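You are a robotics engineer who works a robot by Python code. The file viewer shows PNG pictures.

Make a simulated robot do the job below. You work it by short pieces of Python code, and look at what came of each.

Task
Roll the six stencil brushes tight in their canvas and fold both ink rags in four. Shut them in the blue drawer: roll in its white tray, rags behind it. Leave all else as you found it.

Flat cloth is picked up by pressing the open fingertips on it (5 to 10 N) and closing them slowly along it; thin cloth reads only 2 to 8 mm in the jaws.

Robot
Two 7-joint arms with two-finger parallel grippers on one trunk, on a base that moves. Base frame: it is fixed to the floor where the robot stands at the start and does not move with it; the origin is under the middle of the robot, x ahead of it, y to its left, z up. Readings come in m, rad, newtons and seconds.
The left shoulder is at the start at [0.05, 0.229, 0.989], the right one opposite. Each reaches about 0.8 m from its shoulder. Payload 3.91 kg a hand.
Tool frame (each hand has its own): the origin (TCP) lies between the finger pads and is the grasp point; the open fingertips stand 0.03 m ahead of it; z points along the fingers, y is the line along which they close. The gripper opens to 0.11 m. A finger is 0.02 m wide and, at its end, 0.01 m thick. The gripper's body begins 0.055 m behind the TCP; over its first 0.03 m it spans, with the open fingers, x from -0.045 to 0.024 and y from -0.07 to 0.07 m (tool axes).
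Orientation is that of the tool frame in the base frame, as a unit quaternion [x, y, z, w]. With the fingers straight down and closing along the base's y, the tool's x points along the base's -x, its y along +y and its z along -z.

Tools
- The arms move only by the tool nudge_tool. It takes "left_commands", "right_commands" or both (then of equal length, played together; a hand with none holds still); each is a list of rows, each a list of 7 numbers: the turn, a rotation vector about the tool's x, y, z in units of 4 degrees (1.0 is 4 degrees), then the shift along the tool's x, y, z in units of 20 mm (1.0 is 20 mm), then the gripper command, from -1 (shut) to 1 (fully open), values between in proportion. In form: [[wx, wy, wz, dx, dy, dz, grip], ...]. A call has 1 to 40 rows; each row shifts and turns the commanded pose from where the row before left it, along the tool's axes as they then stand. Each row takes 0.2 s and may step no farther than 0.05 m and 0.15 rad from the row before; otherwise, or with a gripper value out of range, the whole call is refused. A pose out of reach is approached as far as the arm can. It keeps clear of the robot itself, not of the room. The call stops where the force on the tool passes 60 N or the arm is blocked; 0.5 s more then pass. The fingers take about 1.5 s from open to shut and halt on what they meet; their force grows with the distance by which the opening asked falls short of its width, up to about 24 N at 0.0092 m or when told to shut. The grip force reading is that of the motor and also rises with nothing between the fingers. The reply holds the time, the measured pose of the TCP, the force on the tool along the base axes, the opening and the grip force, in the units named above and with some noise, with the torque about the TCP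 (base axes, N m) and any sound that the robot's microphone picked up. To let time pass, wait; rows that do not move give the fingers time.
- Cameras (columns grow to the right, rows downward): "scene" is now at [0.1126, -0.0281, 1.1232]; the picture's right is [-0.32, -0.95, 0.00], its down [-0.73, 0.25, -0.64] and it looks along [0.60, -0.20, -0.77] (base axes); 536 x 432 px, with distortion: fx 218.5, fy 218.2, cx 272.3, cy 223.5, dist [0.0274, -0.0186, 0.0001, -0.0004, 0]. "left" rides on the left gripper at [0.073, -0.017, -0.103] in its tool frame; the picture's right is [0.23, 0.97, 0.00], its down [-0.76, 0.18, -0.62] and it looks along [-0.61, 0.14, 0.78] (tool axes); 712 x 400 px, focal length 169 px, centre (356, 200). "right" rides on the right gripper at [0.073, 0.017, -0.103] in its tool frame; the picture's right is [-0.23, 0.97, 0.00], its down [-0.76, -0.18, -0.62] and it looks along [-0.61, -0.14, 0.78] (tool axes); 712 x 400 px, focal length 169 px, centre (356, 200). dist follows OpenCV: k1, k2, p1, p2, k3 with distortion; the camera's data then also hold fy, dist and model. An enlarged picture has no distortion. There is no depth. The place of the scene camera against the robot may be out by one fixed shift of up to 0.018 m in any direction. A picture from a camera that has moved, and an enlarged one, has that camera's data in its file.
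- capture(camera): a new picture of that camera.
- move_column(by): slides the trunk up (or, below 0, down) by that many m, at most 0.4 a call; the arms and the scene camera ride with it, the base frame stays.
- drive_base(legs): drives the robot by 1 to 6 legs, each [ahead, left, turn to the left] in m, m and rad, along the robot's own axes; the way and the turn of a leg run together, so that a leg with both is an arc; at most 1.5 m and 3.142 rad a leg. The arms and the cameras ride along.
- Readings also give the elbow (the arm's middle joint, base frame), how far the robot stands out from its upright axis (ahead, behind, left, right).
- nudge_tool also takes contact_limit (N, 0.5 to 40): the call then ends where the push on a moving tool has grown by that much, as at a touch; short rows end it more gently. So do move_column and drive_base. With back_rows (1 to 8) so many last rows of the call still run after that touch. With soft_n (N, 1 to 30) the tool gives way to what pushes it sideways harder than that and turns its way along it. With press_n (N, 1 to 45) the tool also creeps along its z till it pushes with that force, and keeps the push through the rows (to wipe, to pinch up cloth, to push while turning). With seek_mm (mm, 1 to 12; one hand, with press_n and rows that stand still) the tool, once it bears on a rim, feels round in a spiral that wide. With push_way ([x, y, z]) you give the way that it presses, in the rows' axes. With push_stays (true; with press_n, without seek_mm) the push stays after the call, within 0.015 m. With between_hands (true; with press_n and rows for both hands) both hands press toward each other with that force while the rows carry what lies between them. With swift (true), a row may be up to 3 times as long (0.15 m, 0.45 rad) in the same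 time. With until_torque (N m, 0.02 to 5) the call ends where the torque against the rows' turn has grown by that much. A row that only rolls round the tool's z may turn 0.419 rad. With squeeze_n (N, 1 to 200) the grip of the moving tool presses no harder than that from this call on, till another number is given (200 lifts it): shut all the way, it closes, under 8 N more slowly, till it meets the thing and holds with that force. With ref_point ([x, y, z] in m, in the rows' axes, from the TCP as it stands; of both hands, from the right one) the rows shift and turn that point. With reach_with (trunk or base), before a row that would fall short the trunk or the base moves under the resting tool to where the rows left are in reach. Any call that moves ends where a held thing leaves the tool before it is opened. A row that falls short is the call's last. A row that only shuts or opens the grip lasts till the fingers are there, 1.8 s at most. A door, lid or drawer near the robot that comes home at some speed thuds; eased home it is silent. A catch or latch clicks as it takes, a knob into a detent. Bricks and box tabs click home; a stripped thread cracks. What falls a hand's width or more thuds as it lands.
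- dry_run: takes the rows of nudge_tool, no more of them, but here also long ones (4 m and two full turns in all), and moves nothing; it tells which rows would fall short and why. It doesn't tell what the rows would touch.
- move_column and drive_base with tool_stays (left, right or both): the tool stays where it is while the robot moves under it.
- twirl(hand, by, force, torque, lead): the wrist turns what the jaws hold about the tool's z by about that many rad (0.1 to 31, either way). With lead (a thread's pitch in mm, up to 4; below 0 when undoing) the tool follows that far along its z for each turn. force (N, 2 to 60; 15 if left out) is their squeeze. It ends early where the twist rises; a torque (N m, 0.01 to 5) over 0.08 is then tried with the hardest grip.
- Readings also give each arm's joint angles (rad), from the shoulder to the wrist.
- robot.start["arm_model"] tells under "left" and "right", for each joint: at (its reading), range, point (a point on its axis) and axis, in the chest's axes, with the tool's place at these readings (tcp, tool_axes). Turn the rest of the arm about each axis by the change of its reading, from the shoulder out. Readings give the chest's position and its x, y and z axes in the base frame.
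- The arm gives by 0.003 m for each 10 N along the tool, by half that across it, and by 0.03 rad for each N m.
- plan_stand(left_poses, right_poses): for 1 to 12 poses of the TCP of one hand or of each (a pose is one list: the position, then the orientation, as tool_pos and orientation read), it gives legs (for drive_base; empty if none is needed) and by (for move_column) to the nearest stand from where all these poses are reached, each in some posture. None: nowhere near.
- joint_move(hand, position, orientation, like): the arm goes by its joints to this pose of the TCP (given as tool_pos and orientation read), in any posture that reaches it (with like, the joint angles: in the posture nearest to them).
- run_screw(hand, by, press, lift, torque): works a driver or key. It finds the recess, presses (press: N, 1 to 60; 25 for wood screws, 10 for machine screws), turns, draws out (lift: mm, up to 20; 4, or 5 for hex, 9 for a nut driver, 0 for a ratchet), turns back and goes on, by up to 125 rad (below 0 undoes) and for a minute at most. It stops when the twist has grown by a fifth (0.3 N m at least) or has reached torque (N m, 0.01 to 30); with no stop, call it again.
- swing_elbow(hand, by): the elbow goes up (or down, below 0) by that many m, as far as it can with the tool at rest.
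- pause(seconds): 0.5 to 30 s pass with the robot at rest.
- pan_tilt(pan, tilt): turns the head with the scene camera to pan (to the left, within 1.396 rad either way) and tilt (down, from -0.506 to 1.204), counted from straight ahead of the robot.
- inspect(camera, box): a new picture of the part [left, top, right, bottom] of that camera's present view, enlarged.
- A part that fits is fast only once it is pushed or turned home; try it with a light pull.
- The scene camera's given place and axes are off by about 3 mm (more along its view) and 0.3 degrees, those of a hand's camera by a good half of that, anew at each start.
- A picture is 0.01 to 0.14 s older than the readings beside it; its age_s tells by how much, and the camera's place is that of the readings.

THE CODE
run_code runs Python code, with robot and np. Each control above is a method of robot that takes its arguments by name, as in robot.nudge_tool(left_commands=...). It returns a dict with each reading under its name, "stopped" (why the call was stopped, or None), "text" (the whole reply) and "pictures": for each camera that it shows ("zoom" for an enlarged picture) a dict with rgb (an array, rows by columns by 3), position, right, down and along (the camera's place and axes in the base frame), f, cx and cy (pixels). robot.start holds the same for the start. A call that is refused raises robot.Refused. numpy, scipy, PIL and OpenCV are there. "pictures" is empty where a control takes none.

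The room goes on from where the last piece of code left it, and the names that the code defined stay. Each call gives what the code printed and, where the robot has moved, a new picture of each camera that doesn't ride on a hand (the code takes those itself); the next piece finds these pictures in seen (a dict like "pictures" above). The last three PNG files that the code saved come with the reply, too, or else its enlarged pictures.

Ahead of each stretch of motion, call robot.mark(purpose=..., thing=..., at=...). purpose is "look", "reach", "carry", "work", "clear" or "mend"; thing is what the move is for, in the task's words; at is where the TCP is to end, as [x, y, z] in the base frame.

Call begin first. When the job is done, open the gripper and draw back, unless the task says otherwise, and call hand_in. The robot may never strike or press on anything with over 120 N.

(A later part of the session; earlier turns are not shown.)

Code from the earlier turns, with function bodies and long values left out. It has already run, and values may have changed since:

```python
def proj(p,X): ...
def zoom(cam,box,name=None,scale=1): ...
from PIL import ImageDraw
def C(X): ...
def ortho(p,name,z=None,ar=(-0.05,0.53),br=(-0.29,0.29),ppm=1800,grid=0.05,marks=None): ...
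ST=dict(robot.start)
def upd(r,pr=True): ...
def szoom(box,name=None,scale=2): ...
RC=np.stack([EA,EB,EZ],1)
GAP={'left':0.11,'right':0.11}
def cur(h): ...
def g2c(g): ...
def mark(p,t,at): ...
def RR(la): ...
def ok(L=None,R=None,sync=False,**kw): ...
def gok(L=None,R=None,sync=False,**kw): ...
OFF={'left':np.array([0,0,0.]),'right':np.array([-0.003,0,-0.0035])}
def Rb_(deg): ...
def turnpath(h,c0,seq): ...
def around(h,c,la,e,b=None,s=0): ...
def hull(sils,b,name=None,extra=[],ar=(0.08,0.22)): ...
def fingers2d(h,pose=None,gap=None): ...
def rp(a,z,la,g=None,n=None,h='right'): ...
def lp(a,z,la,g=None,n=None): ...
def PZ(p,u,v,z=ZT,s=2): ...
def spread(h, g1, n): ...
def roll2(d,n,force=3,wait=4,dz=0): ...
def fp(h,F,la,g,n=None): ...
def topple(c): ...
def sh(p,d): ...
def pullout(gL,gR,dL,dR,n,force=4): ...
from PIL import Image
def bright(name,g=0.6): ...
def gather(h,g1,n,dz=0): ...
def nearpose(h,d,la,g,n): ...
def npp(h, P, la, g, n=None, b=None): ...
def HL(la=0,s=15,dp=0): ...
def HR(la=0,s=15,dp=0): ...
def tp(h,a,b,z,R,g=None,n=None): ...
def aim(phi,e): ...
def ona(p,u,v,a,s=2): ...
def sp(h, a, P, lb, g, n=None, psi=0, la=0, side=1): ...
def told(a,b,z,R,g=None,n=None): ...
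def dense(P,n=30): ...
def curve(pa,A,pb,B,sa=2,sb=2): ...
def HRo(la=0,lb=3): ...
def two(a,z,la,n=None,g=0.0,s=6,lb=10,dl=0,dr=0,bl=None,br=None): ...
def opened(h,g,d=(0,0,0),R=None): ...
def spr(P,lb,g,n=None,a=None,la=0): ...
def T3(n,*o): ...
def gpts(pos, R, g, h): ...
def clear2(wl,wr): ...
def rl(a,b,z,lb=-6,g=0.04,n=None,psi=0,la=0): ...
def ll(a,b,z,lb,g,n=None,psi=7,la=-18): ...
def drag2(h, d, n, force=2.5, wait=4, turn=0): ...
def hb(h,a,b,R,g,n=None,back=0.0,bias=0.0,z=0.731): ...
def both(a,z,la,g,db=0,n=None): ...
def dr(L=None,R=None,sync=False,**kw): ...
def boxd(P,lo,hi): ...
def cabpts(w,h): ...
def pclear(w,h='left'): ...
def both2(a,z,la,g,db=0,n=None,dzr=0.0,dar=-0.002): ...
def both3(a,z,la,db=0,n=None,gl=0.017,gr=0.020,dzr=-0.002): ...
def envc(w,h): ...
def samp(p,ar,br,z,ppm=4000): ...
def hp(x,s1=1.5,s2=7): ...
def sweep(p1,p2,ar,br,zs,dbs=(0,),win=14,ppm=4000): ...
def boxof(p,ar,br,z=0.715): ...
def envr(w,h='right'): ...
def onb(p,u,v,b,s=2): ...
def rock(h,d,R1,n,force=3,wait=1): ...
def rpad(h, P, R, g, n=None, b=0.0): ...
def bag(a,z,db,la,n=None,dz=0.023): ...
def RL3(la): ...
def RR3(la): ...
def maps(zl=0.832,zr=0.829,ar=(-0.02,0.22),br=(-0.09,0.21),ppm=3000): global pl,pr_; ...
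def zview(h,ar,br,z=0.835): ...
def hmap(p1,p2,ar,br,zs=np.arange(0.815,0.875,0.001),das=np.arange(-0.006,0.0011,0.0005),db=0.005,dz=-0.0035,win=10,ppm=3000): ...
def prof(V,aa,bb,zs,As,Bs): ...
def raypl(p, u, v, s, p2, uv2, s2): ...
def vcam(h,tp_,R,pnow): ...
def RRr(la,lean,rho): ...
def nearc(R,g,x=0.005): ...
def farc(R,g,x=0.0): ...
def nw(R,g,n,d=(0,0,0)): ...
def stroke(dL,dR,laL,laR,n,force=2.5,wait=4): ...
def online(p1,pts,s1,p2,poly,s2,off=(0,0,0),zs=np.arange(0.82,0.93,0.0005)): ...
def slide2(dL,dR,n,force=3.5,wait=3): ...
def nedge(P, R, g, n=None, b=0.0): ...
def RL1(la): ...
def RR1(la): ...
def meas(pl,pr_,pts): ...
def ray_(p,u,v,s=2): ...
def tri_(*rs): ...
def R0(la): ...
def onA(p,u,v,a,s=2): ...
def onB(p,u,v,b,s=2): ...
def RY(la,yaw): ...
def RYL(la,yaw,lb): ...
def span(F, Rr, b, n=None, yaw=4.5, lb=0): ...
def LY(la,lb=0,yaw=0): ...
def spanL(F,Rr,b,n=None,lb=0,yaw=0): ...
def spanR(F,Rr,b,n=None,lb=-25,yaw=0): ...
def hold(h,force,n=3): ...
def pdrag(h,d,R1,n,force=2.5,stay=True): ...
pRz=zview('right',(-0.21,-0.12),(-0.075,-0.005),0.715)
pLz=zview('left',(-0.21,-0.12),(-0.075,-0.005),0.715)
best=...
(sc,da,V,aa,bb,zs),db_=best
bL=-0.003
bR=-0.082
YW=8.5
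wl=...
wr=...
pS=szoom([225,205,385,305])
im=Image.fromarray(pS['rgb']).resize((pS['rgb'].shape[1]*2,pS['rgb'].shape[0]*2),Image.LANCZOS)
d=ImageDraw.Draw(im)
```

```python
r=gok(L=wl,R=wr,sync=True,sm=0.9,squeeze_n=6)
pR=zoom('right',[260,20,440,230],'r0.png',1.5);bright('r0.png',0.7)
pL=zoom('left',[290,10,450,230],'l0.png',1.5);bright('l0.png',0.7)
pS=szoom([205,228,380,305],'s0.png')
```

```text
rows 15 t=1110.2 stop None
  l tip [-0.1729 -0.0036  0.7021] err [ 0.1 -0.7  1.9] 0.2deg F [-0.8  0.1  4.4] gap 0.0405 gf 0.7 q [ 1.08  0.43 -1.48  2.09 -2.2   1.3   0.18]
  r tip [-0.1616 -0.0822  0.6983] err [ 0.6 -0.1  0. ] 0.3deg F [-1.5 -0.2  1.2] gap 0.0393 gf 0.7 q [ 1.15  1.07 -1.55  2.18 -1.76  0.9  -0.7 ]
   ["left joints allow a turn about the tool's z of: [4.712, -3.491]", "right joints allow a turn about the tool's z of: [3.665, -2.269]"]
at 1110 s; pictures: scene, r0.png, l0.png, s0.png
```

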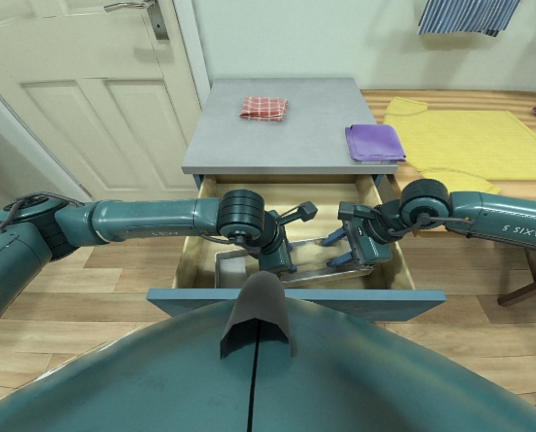

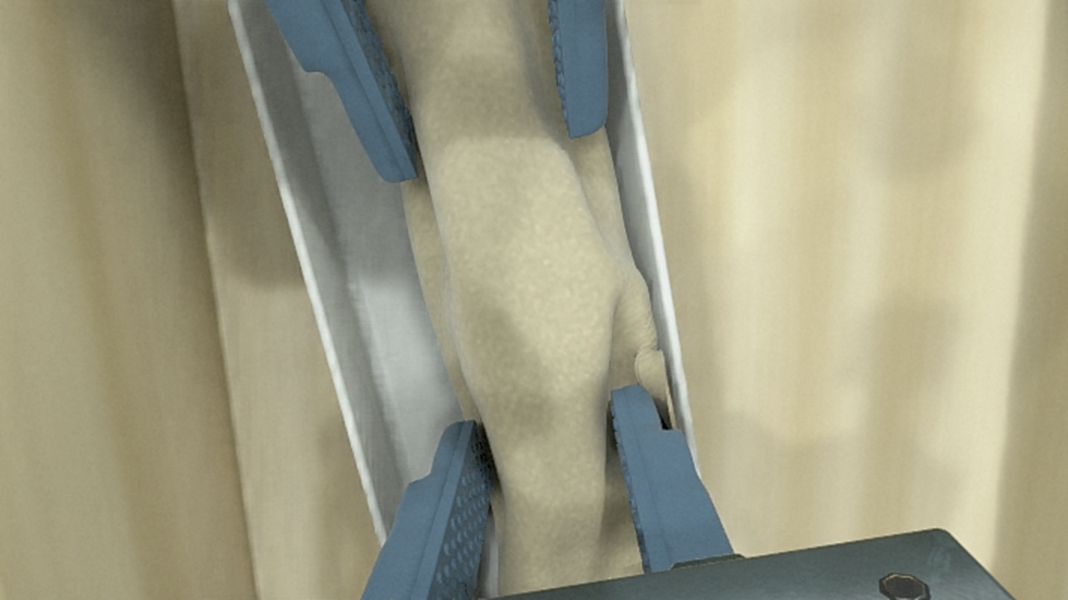

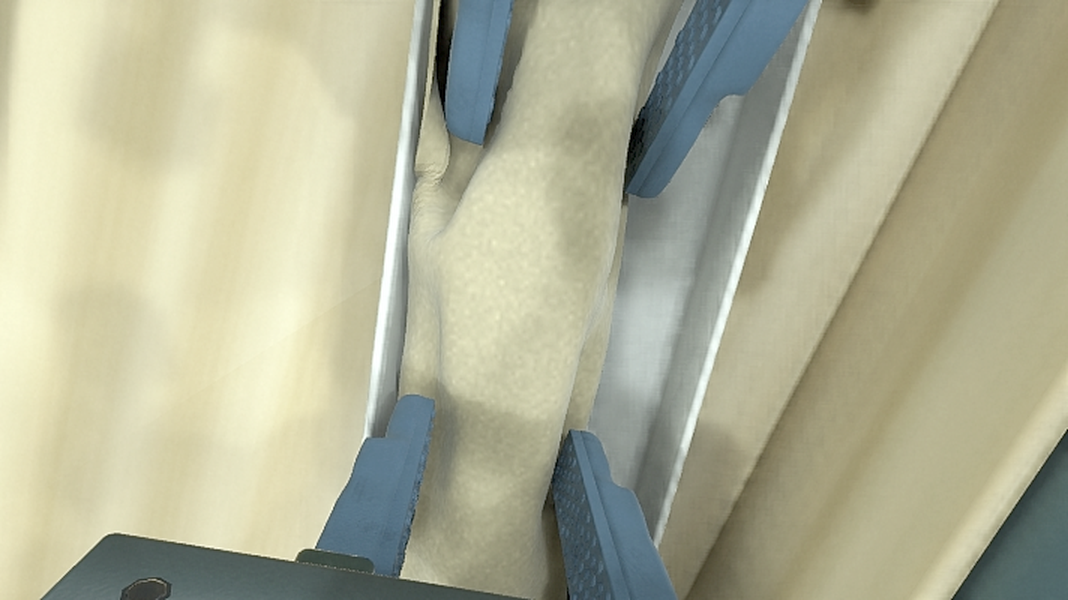

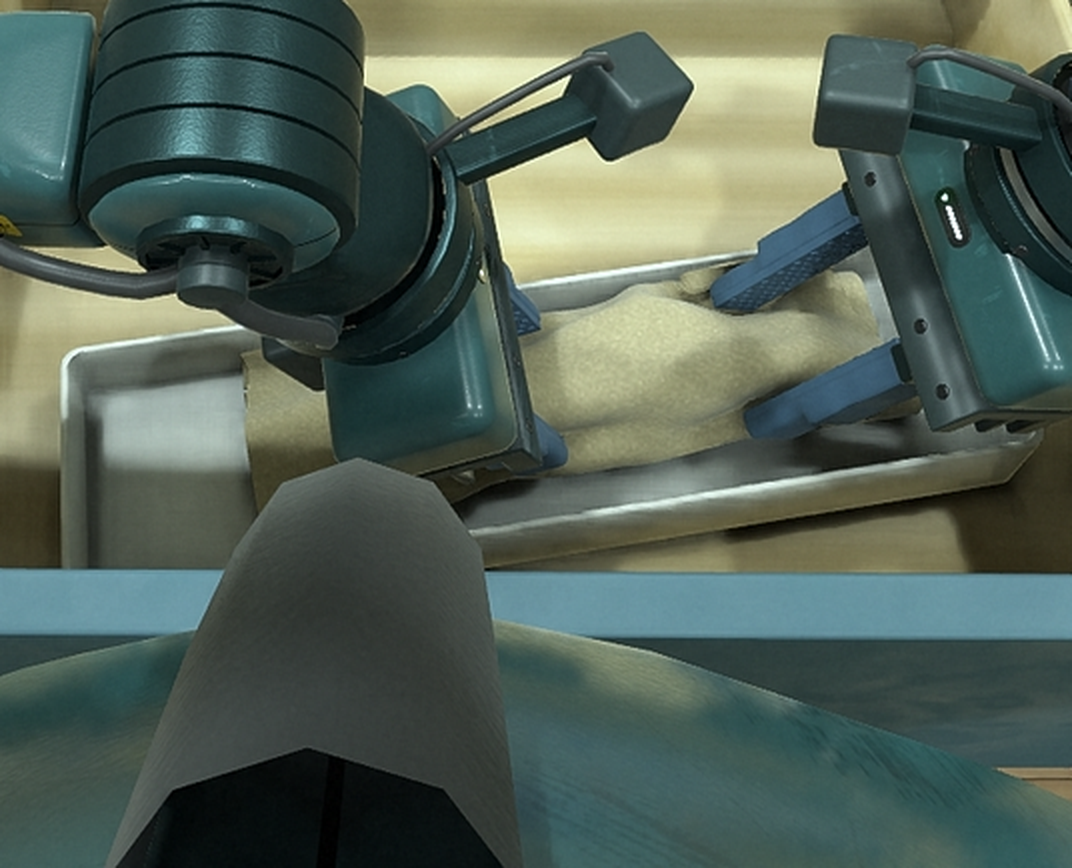

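```python
wl=[spanL((-0.1895,0.7020),(-0.1550,0.7045),bL,4,24,YW),spanL((-0.1865,0.7055),(-0.1580,0.7050),bL,5,24,YW),spanL((-0.1865,0.7055),(-0.1580,0.7050),bL,2,24,YW)]
wr=[spanR((-0.1785,0.6985),(-0.1440,0.7020),bR,4,-29,YW),spanR((-0.1750,0.7025),(-0.1465,0.7025),bR,5,-29,YW),spanR((-0.1750,0.7025),(-0.1465,0.7025),bR,2,-29,YW)]
print([(clear2(x,y)) for x,y in zip(wl,wr)])
r=gok(L=wl,R=wr,sync=True,sm=0.9,squeeze_n=6)
pR=zoom('right',[260,20,440,230],'r0.png',1.5);bright('r0.png',0.7)
pL=zoom('left',[290,10,450,230],'l0.png',1.5);bright('l0.png',0.7)
pS=szoom([205,228,380,305],'s0.png')
```

```text
[(0.012, 0.012, 0.062), (0.012, 0.012, 0.062), (0.012, 0.012, 0.062)]
rows 12 t=1112.9 stop None
  l tip [-0.1715 -0.0022  0.7045] err [ 0.4  0.8 -0.8] 0.6deg F [ 1.3 -0.4  2.7] gap 0.0313 gf 4.9 q [ 1.08  0.44 -1.43  2.03 -2.05  1.27  0.12]
  r tip [-0.161  -0.0817  0.7023] err [-0.4  0.2 -0.2] 0.4deg F [-1.7  0.   0.9] gap 0.0302 gf 4.2 q [ 1.18  1.01 -1.52  2.08 -1.55  1.02 -0.74]
   ["left joints allow a turn about the tool's z of: [3.316, -3.491]", "right joints allow a turn about the tool's z of: [3.665, -2.269]"]
at 1113 s; pictures: scene, r0.png, l0.png, s0.png
```

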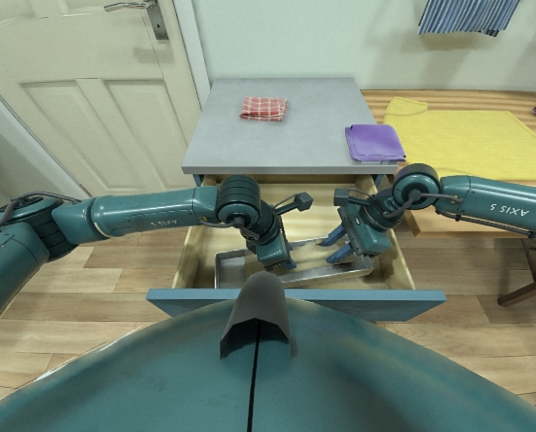

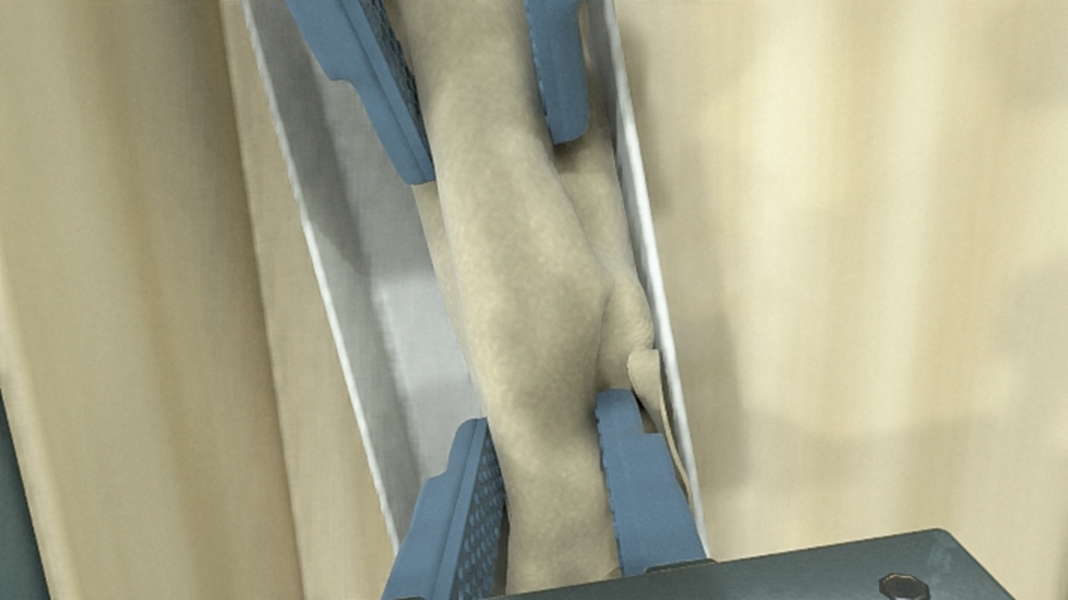

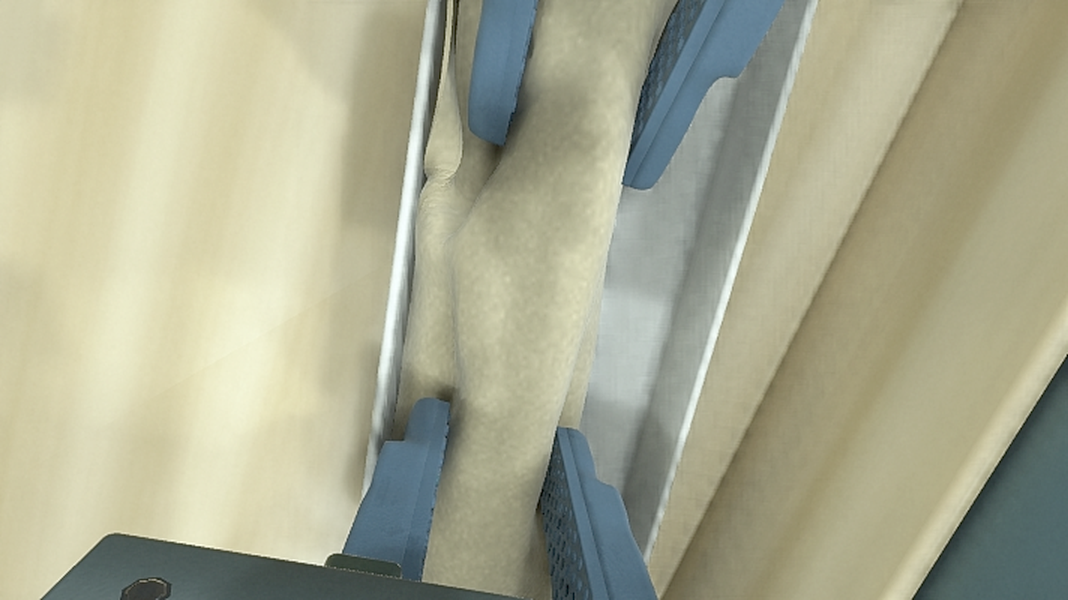

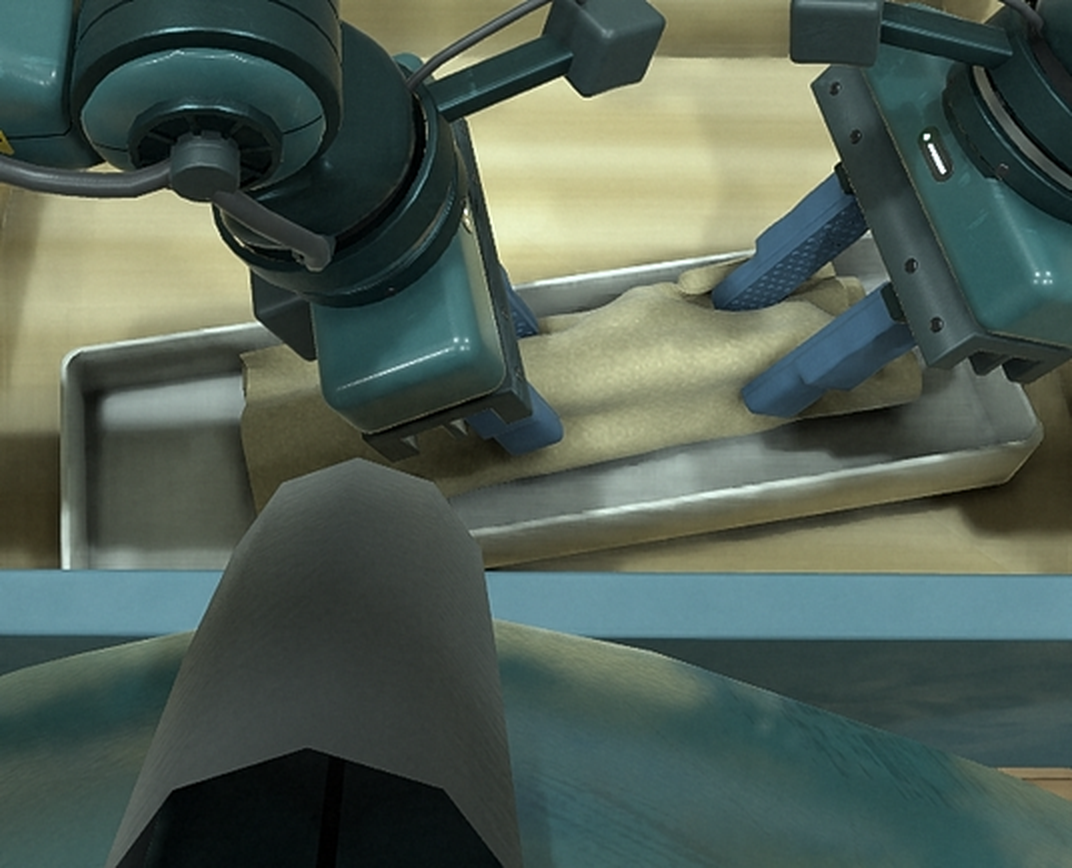

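```python
szoom([205,228,380,305],'s0.png')
import inspect
```

```text
at 1113 s; pictures: s0.png
```

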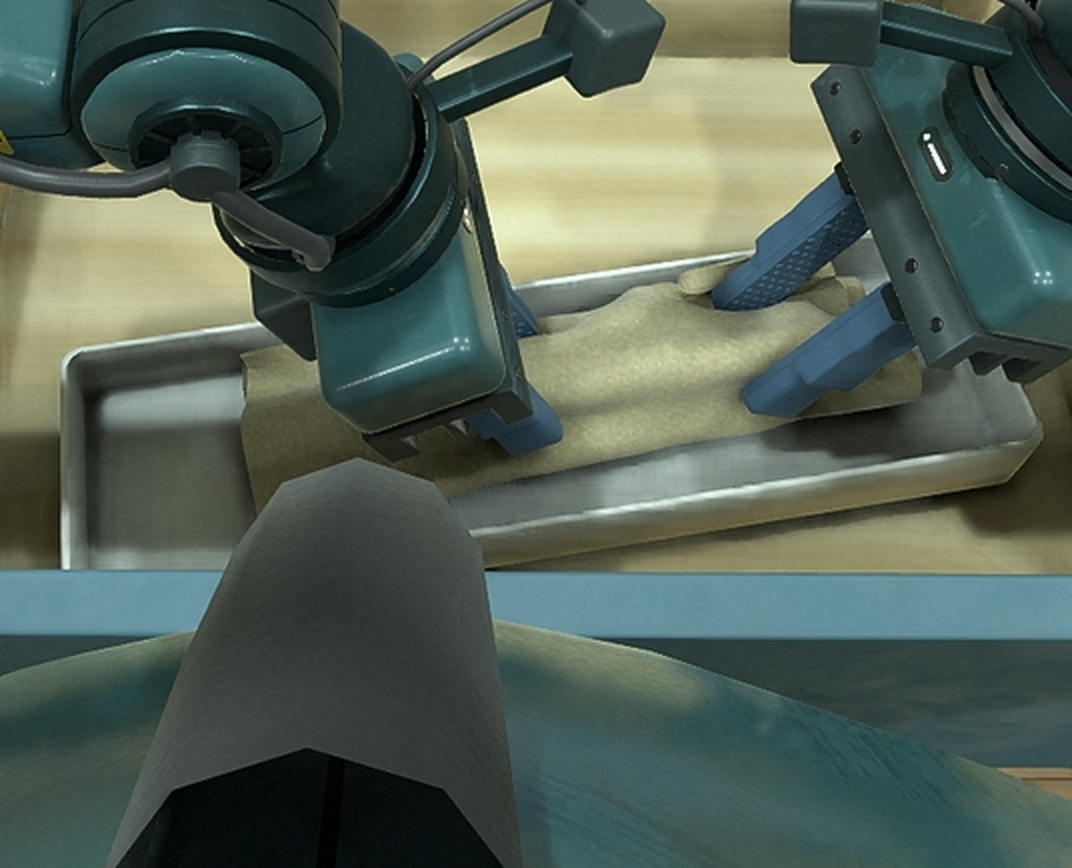

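```python
zr=zoom('right',[260,20,440,230],'r0.png',2)
zl=zoom('left',[290,10,450,230],'l0.png',2)
for h in ('left','right'):
    p,Rm=cur(h);print(h,C(p+0.03*Rm[:,2]),ST[h+'_finger_gap'],GAP[h],ST[h+'_gripper_force'],np.round(RC.T@np.array(ST[h+'_wrist_force']),1))
```

```text
left [-0.1715 -0.0022  0.7045] 0.0313 0.028504385627478448 4.9 [ 1.3 -0.4  2.7]
right [-0.161  -0.0817  0.7023] 0.0302 0.028499999999999998 4.2 [-1.7  0.   0.9]
at 1113 s; pictures: r0.png, l0.png
```

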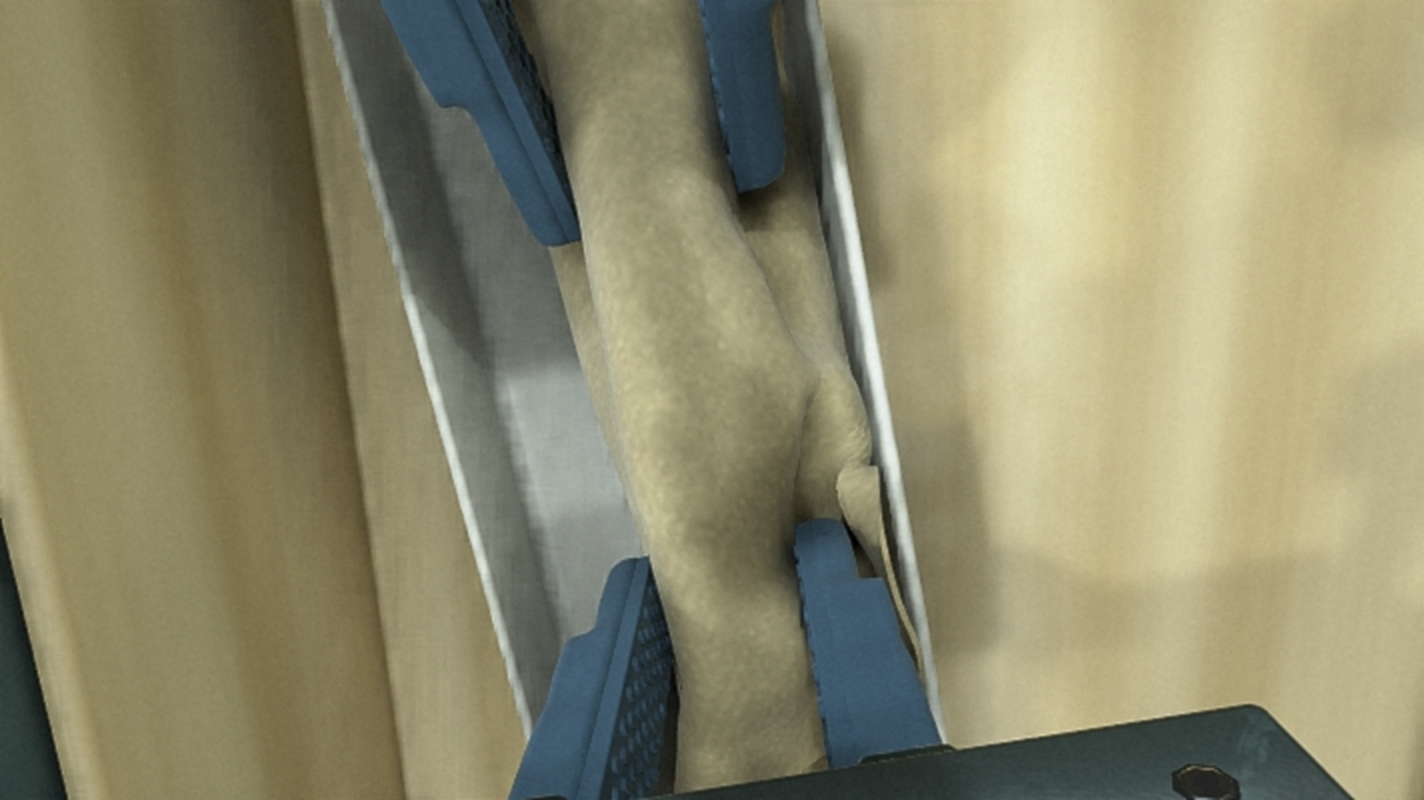

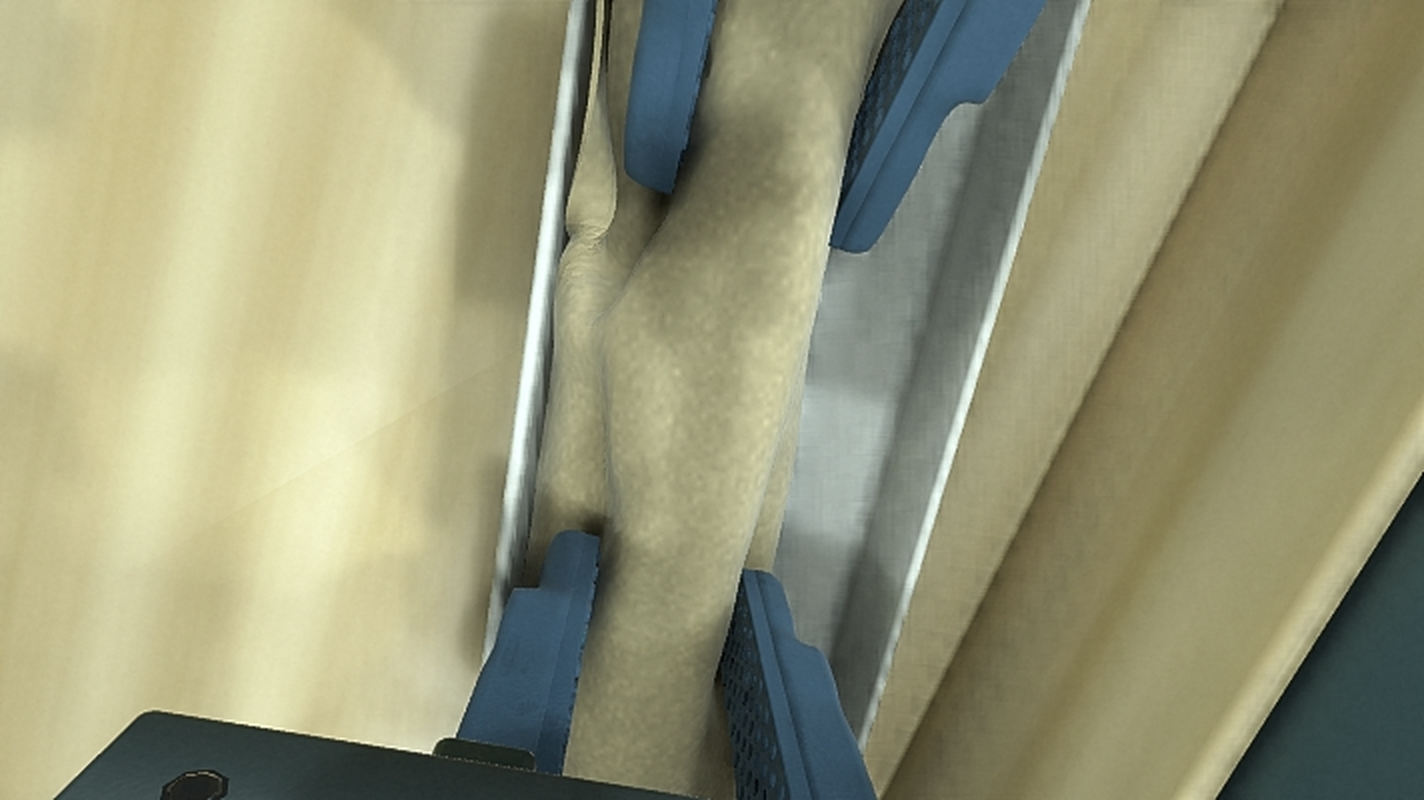

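```python
EU=np.array([np.cos(np.radians(8.5)),np.sin(np.radians(8.5))])
L0=np.array([-0.1715,-0.0022]);R0_=np.array([-0.161,-0.0817])
FLL,FLR=0.692,0.6895
def both(du,h,la,gl,gr=None,n=None,lbL=24,lbR=-29):
    gr=gl if gr is None else gr
    l=L0+du*EU;r=R0_+du*EU
    return told(l[0],l[1],FLL+h,LY(la,lbL,8.5),gl,n),told(r[0],r[1],FLR+h,RYL(la,8.5,lbR),gr,n)
for du,h,la in [(0,0.0125,0),(-0.004,0.025,3),(-0.015,0.045,15),(-0.034,0.058,36),(-0.034,0.045,38),(-0.022,0.03,38),(-0.012,0.02,36),(-0.008,0.015,20)]:
    wl,wr=both(du,h,la,0.030)
    print(du,h,la,'clear',clear2(wl,wr),'L',envr(wl,'left'),'R',envr(wr,'right'))
P=[both(*x,0.022) for x in [(-0.004,0.025,3),(-0.015,0.045,15),(-0.034,0.058,36),(-0.034,0.045,38),(-0.022,0.03,38),(-0.012,0.02,36)]]
print(ok([p[0] for p in P],[p[1] for p in P],True))
```

```text
0 0.0125 0 clear (0.012, 0.012, 0.062) L [0.025, 0.013, 0.18, 0.114, 0.228, 0.104] R [0.048, 0.038, 0.026, 0.267, 0.071, 0.081]
-0.004 0.025 3 clear (0.012, 0.012, 0.062) L [0.026, 0.021, 0.187, 0.119, 0.232, 0.104] R [0.05, 0.041, 0.033, 0.269, 0.076, 0.079]
-0.015 0.045 15 clear (0.012, 0.012, 0.062) L [0.042, 0.045, 0.187, 0.123, 0.241, 0.094] R [0.061, 0.057, 0.043, 0.269, 0.086, 0.067]
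-0.034 0.058 36 clear (0.012, 0.012, 0.062) L [0.042, 0.029, 0.186, 0.11, 0.239, 0.07] R [0.055, 0.042, 0.042, 0.258, 0.083, 0.048]
-0.034 0.045 38 clear (0.012, 0.012, 0.062) L [0.043, 0.03, 0.185, 0.1, 0.235, 0.061] R [0.055, 0.042, 0.034, 0.253, 0.075, 0.033]
-0.022 0.03 38 clear (0.012, 0.012, 0.062) L [0.055, 0.042, 0.183, 0.09, 0.234, 0.042] R [0.067, 0.054, 0.028, 0.248, 0.069, 0.014]
-0.012 0.02 36 clear (0.012, 0.012, 0.062) L [0.064, 0.051, 0.182, 0.087, 0.234, 0.036] R [0.077, 0.064, 0.025, 0.246, 0.067, 0.007]
-0.008 0.015 20 clear (0.012, 0.012, 0.062) L [0.045, 0.039, 0.185, 0.103, 0.232, 0.072] R [0.071, 0.06, 0.03, 0.255, 0.074, 0.05]
True
at 1113 s; pictures: scene
```

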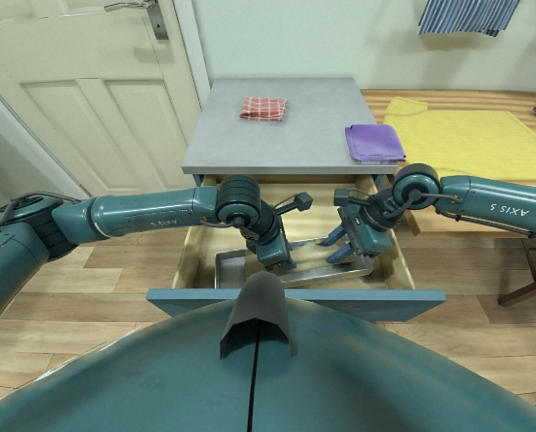

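```python
P=[both(-0.002,0.019,1,0.025,n=3),both(-0.006,0.030,5,0.022,n=3)]
mark('work','canvas roll with brushes',P[-1][0][0])
r=gok([p[0] for p in P],[p[1] for p in P],True,squeeze_n=5)
zr=zoom('right',[260,20,440,230],'r0.png',2)
zl=zoom('left',[290,10,450,230],'l0.png',2)
szoom([205,228,380,305],'s0.png')
```

```text
rows 8 t=1114.7 stop stopped in row 8 (left hand): the held thing left the tool; the commanded pose is now the measured one
  l tip [-0.1775 -0.0036  0.7206] err [ 0.1 -0.4 -1.5] 0.4deg F [-0.1 -0.6 -0.8] gap 0.0218 gf 1.2 q [ 1.09  0.44 -1.39  2.02 -1.92  1.29  0.09]
  r tip [-0.1661 -0.0831  0.7189] err [ 1.  -0.5 -0.6] 0.3deg F [-1.1 -0.5  0.5] gap 0.0218 gf 0.1 q [ 1.22  0.99 -1.5   2.05 -1.44  1.12 -0.74]
   ["left joints allow a turn about the tool's z of: [3.142, -3.316]", "right joints allow a turn about the tool's z of: [3.665, -2.269]", 'stopped in row 8 (left hand): the held thing left the tool; the commanded pose is now the measured one']
at 1116 s; pictures: scene, r0.png, l0.png, s0.png
```

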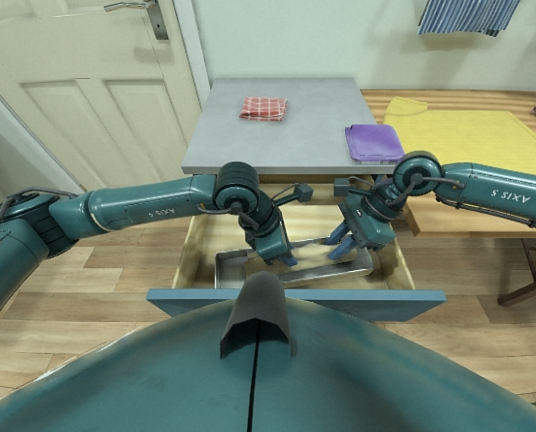

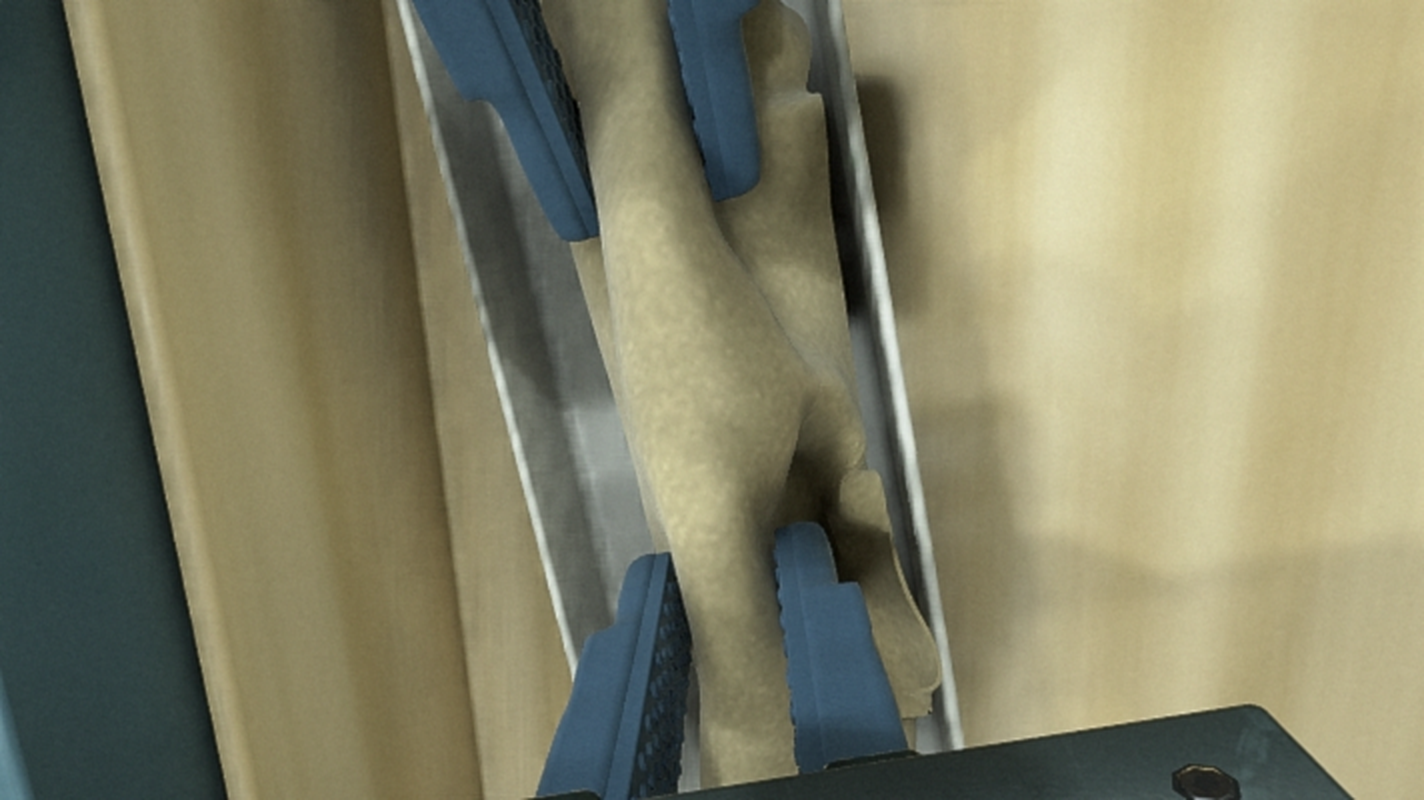

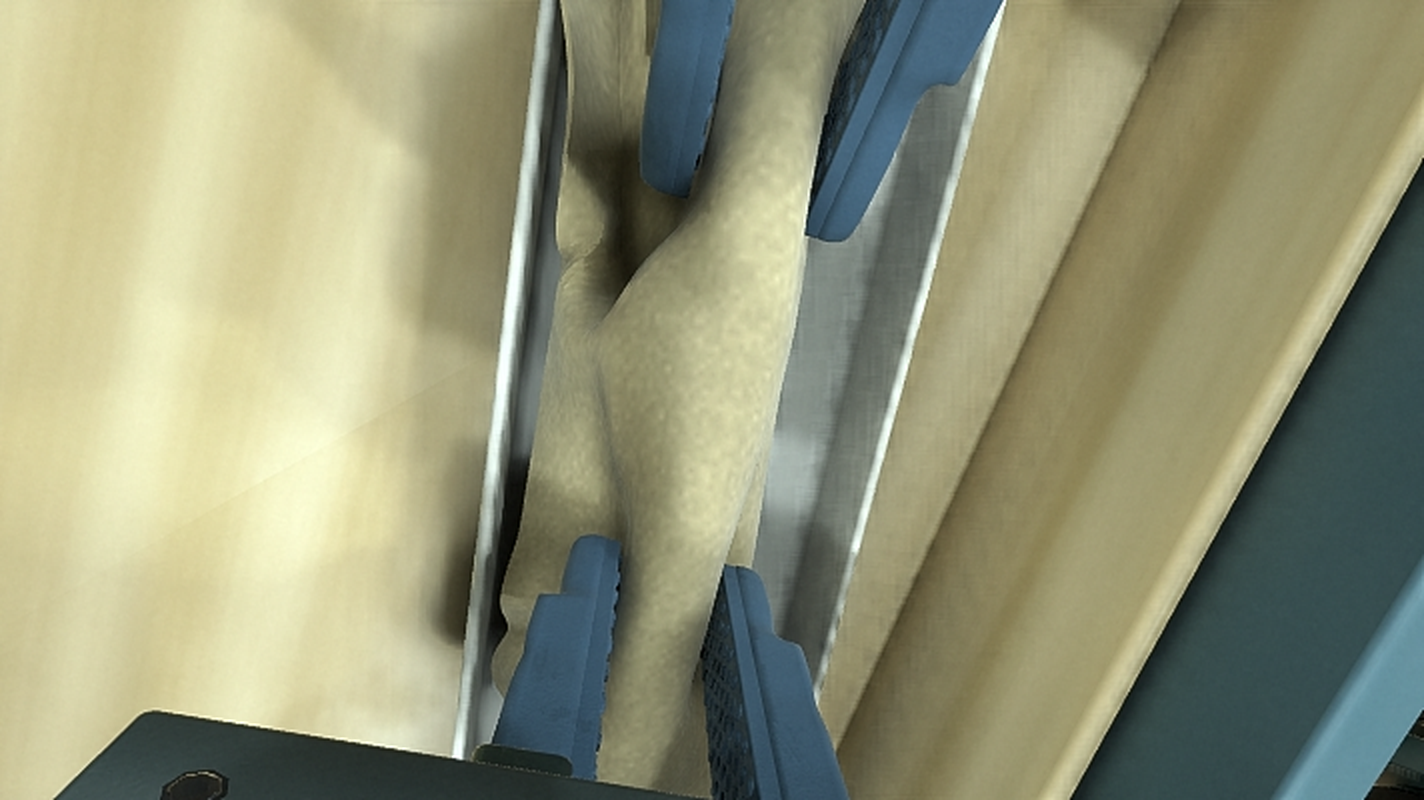

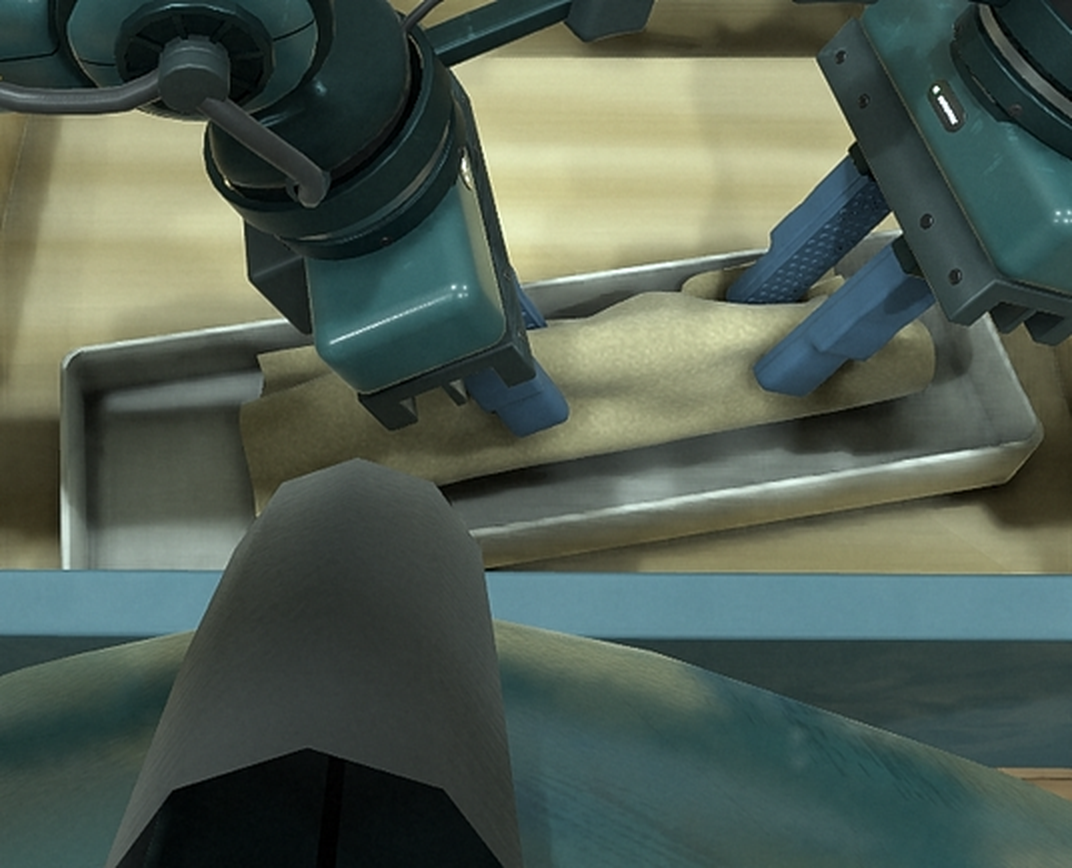

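```python
g=g2c(0.0125)
r=upd(robot.nudge_tool(left_commands=[[0,0,0,0,0,0,g]]*5,right_commands=[[0,0,0,0,0,0,g]]*5,squeeze_n=5),False)
GAP['left']=GAP['right']=0.0125
print(r['stopped'])
def stat():
    for h in ('left','right'):
        p,Rm=cur(h);print(h,C(p+0.03*Rm[:,2]),'gap',ST[h+'_finger_gap'],'cmd %.4f'%GAP[h],'gf',ST[h+'_gripper_force'],np.round(RC.T@np.array(ST[h+'_wrist_force']),1))
def look3():
    global zr,zl,zs
    zr=zoom('right',[260,20,440,230],'r0.png',2)
    zl=zoom('left',[290,10,450,230],'l0.png',2)
    zs=szoom([205,228,380,305],'s0.png')
stat();look3()
```

```text
None
left [-0.1776 -0.0036  0.7202] gap 0.0199 cmd 0.0125 gf 5.4 [-0.4 -0.5 -0.2]
right [-0.1662 -0.0831  0.7189] gap 0.0185 cmd 0.0125 gf 5.5 [-1.  -0.3  0.5]
at 1117 s; pictures: scene, r0.png, l0.png, s0.png
```

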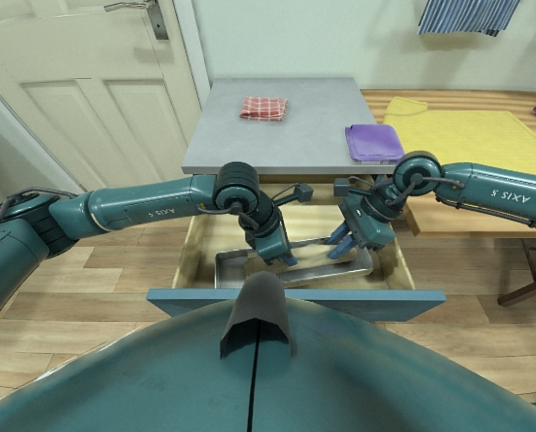

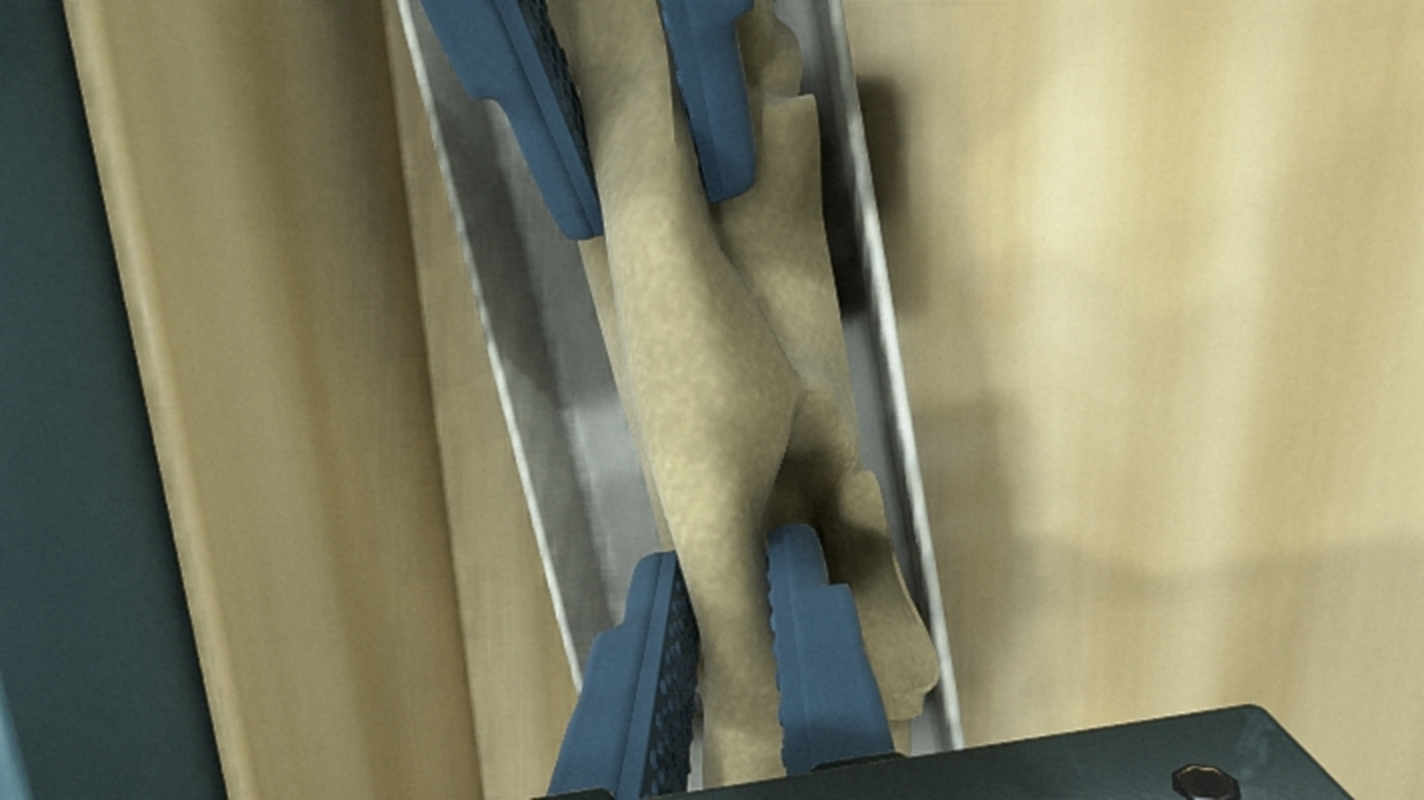

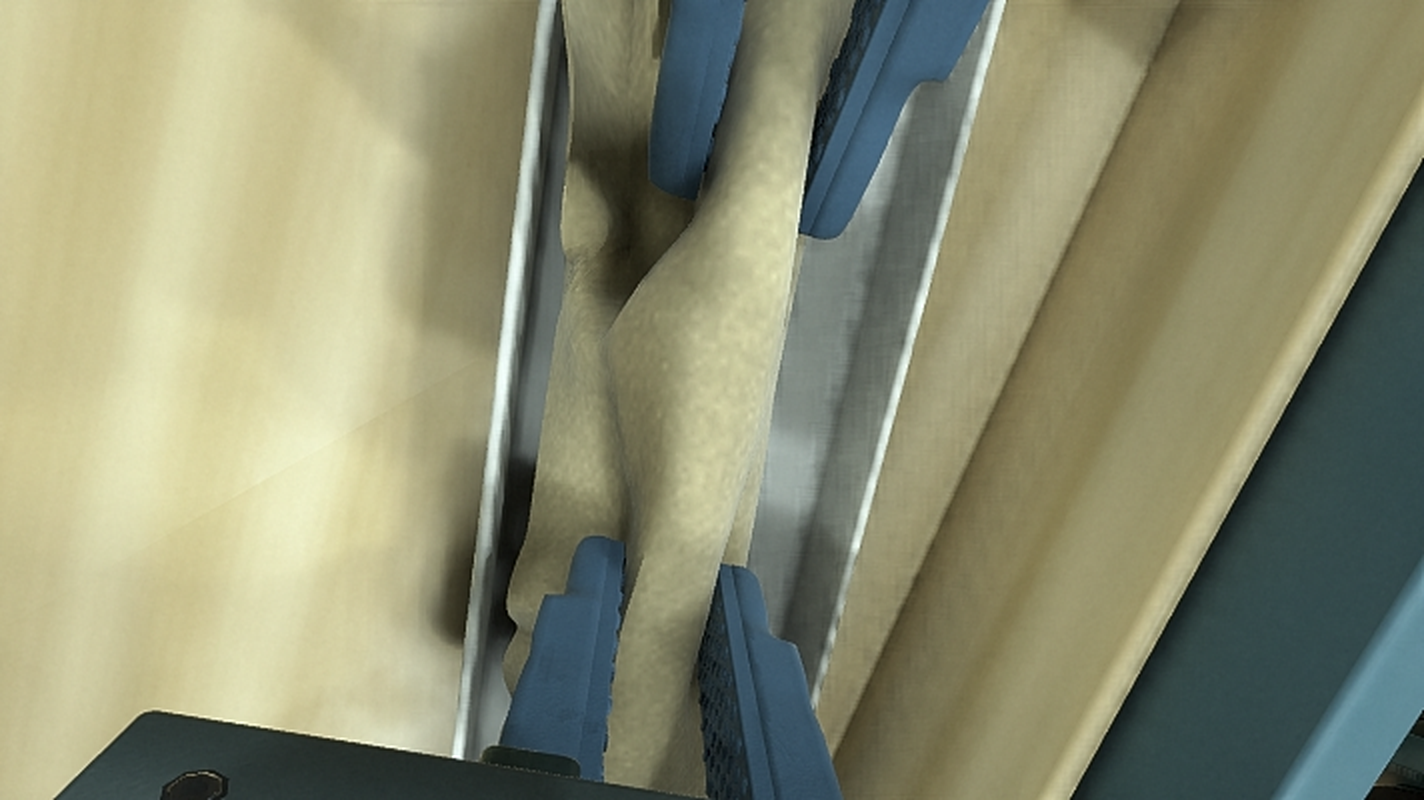

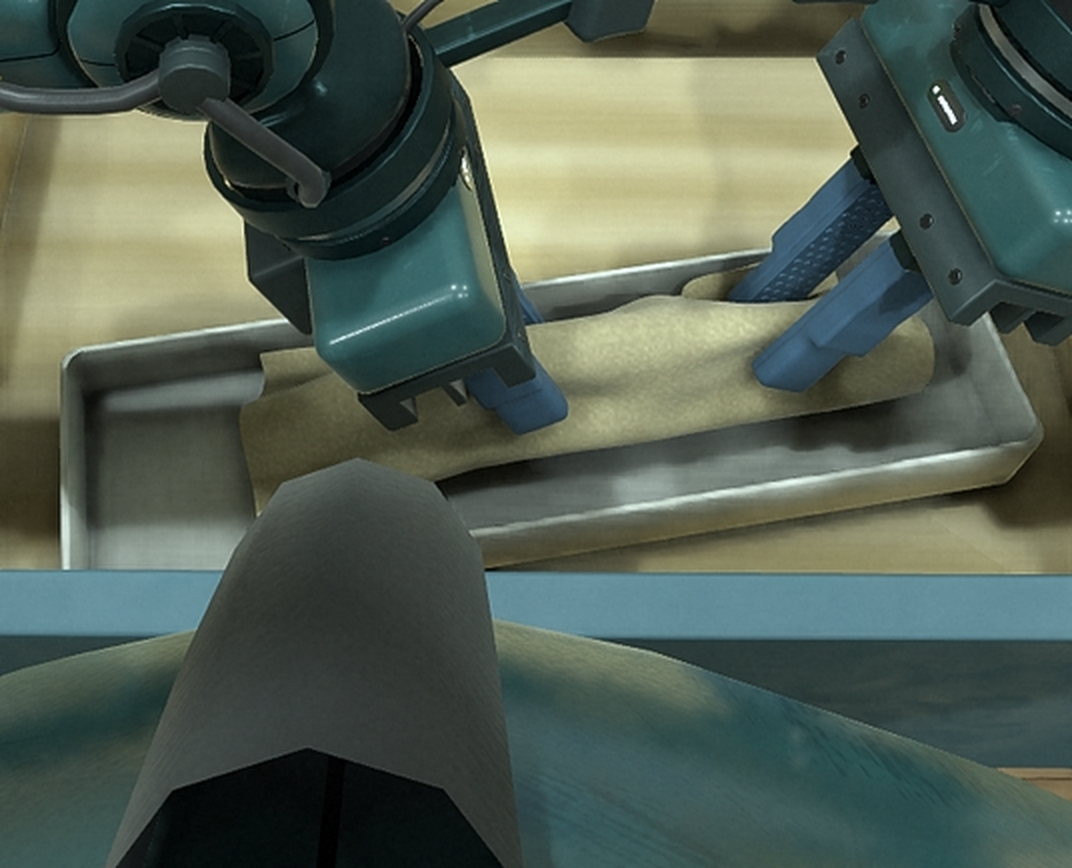

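```python
P=[both(-0.012,0.046,13,0.0125,n=3),both(-0.030,0.062,36,0.0125,n=5)]
mark('work','canvas roll with brushes',P[-1][0][0])
r=gok([p[0] for p in P],[p[1] for p in P],True,squeeze_n=5)
stat();look3()
```

```text
rows 10 t=1119.7 stop None
  l tip [-0.201  -0.0063  0.7546] err [0.3 0.3 0.5] 0.2deg F [-0.1  0.6  0. ] gap 0.0199 gf 4.4 q [ 1.04  0.4  -1.24  1.76 -1.37  1.42 -0.05]
  r tip [-0.1908 -0.0859  0.7521] err [-0.1  0.1  0.6] 0.2deg F [-0.5 -1.4 -0.1] gap 0.0183 gf 5.2 q [ 1.25  0.83 -1.48  1.76 -1.02  1.51 -0.68]
   ["left joints allow a turn about the tool's z of: [2.967, -3.142]", "right joints allow a turn about the tool's z of: [4.189, -2.443]"]
left [-0.201  -0.0063  0.7546] gap 0.0199 cmd 0.0125 gf 4.4 [-0.1  0.6  0. ]
right [-0.1908 -0.0859  0.7521] gap 0.0183 cmd 0.0125 gf 5.2 [-0.5 -1.4 -0.1]
at 1121 s; pictures: scene, r0.png, l0.png, s0.png
```

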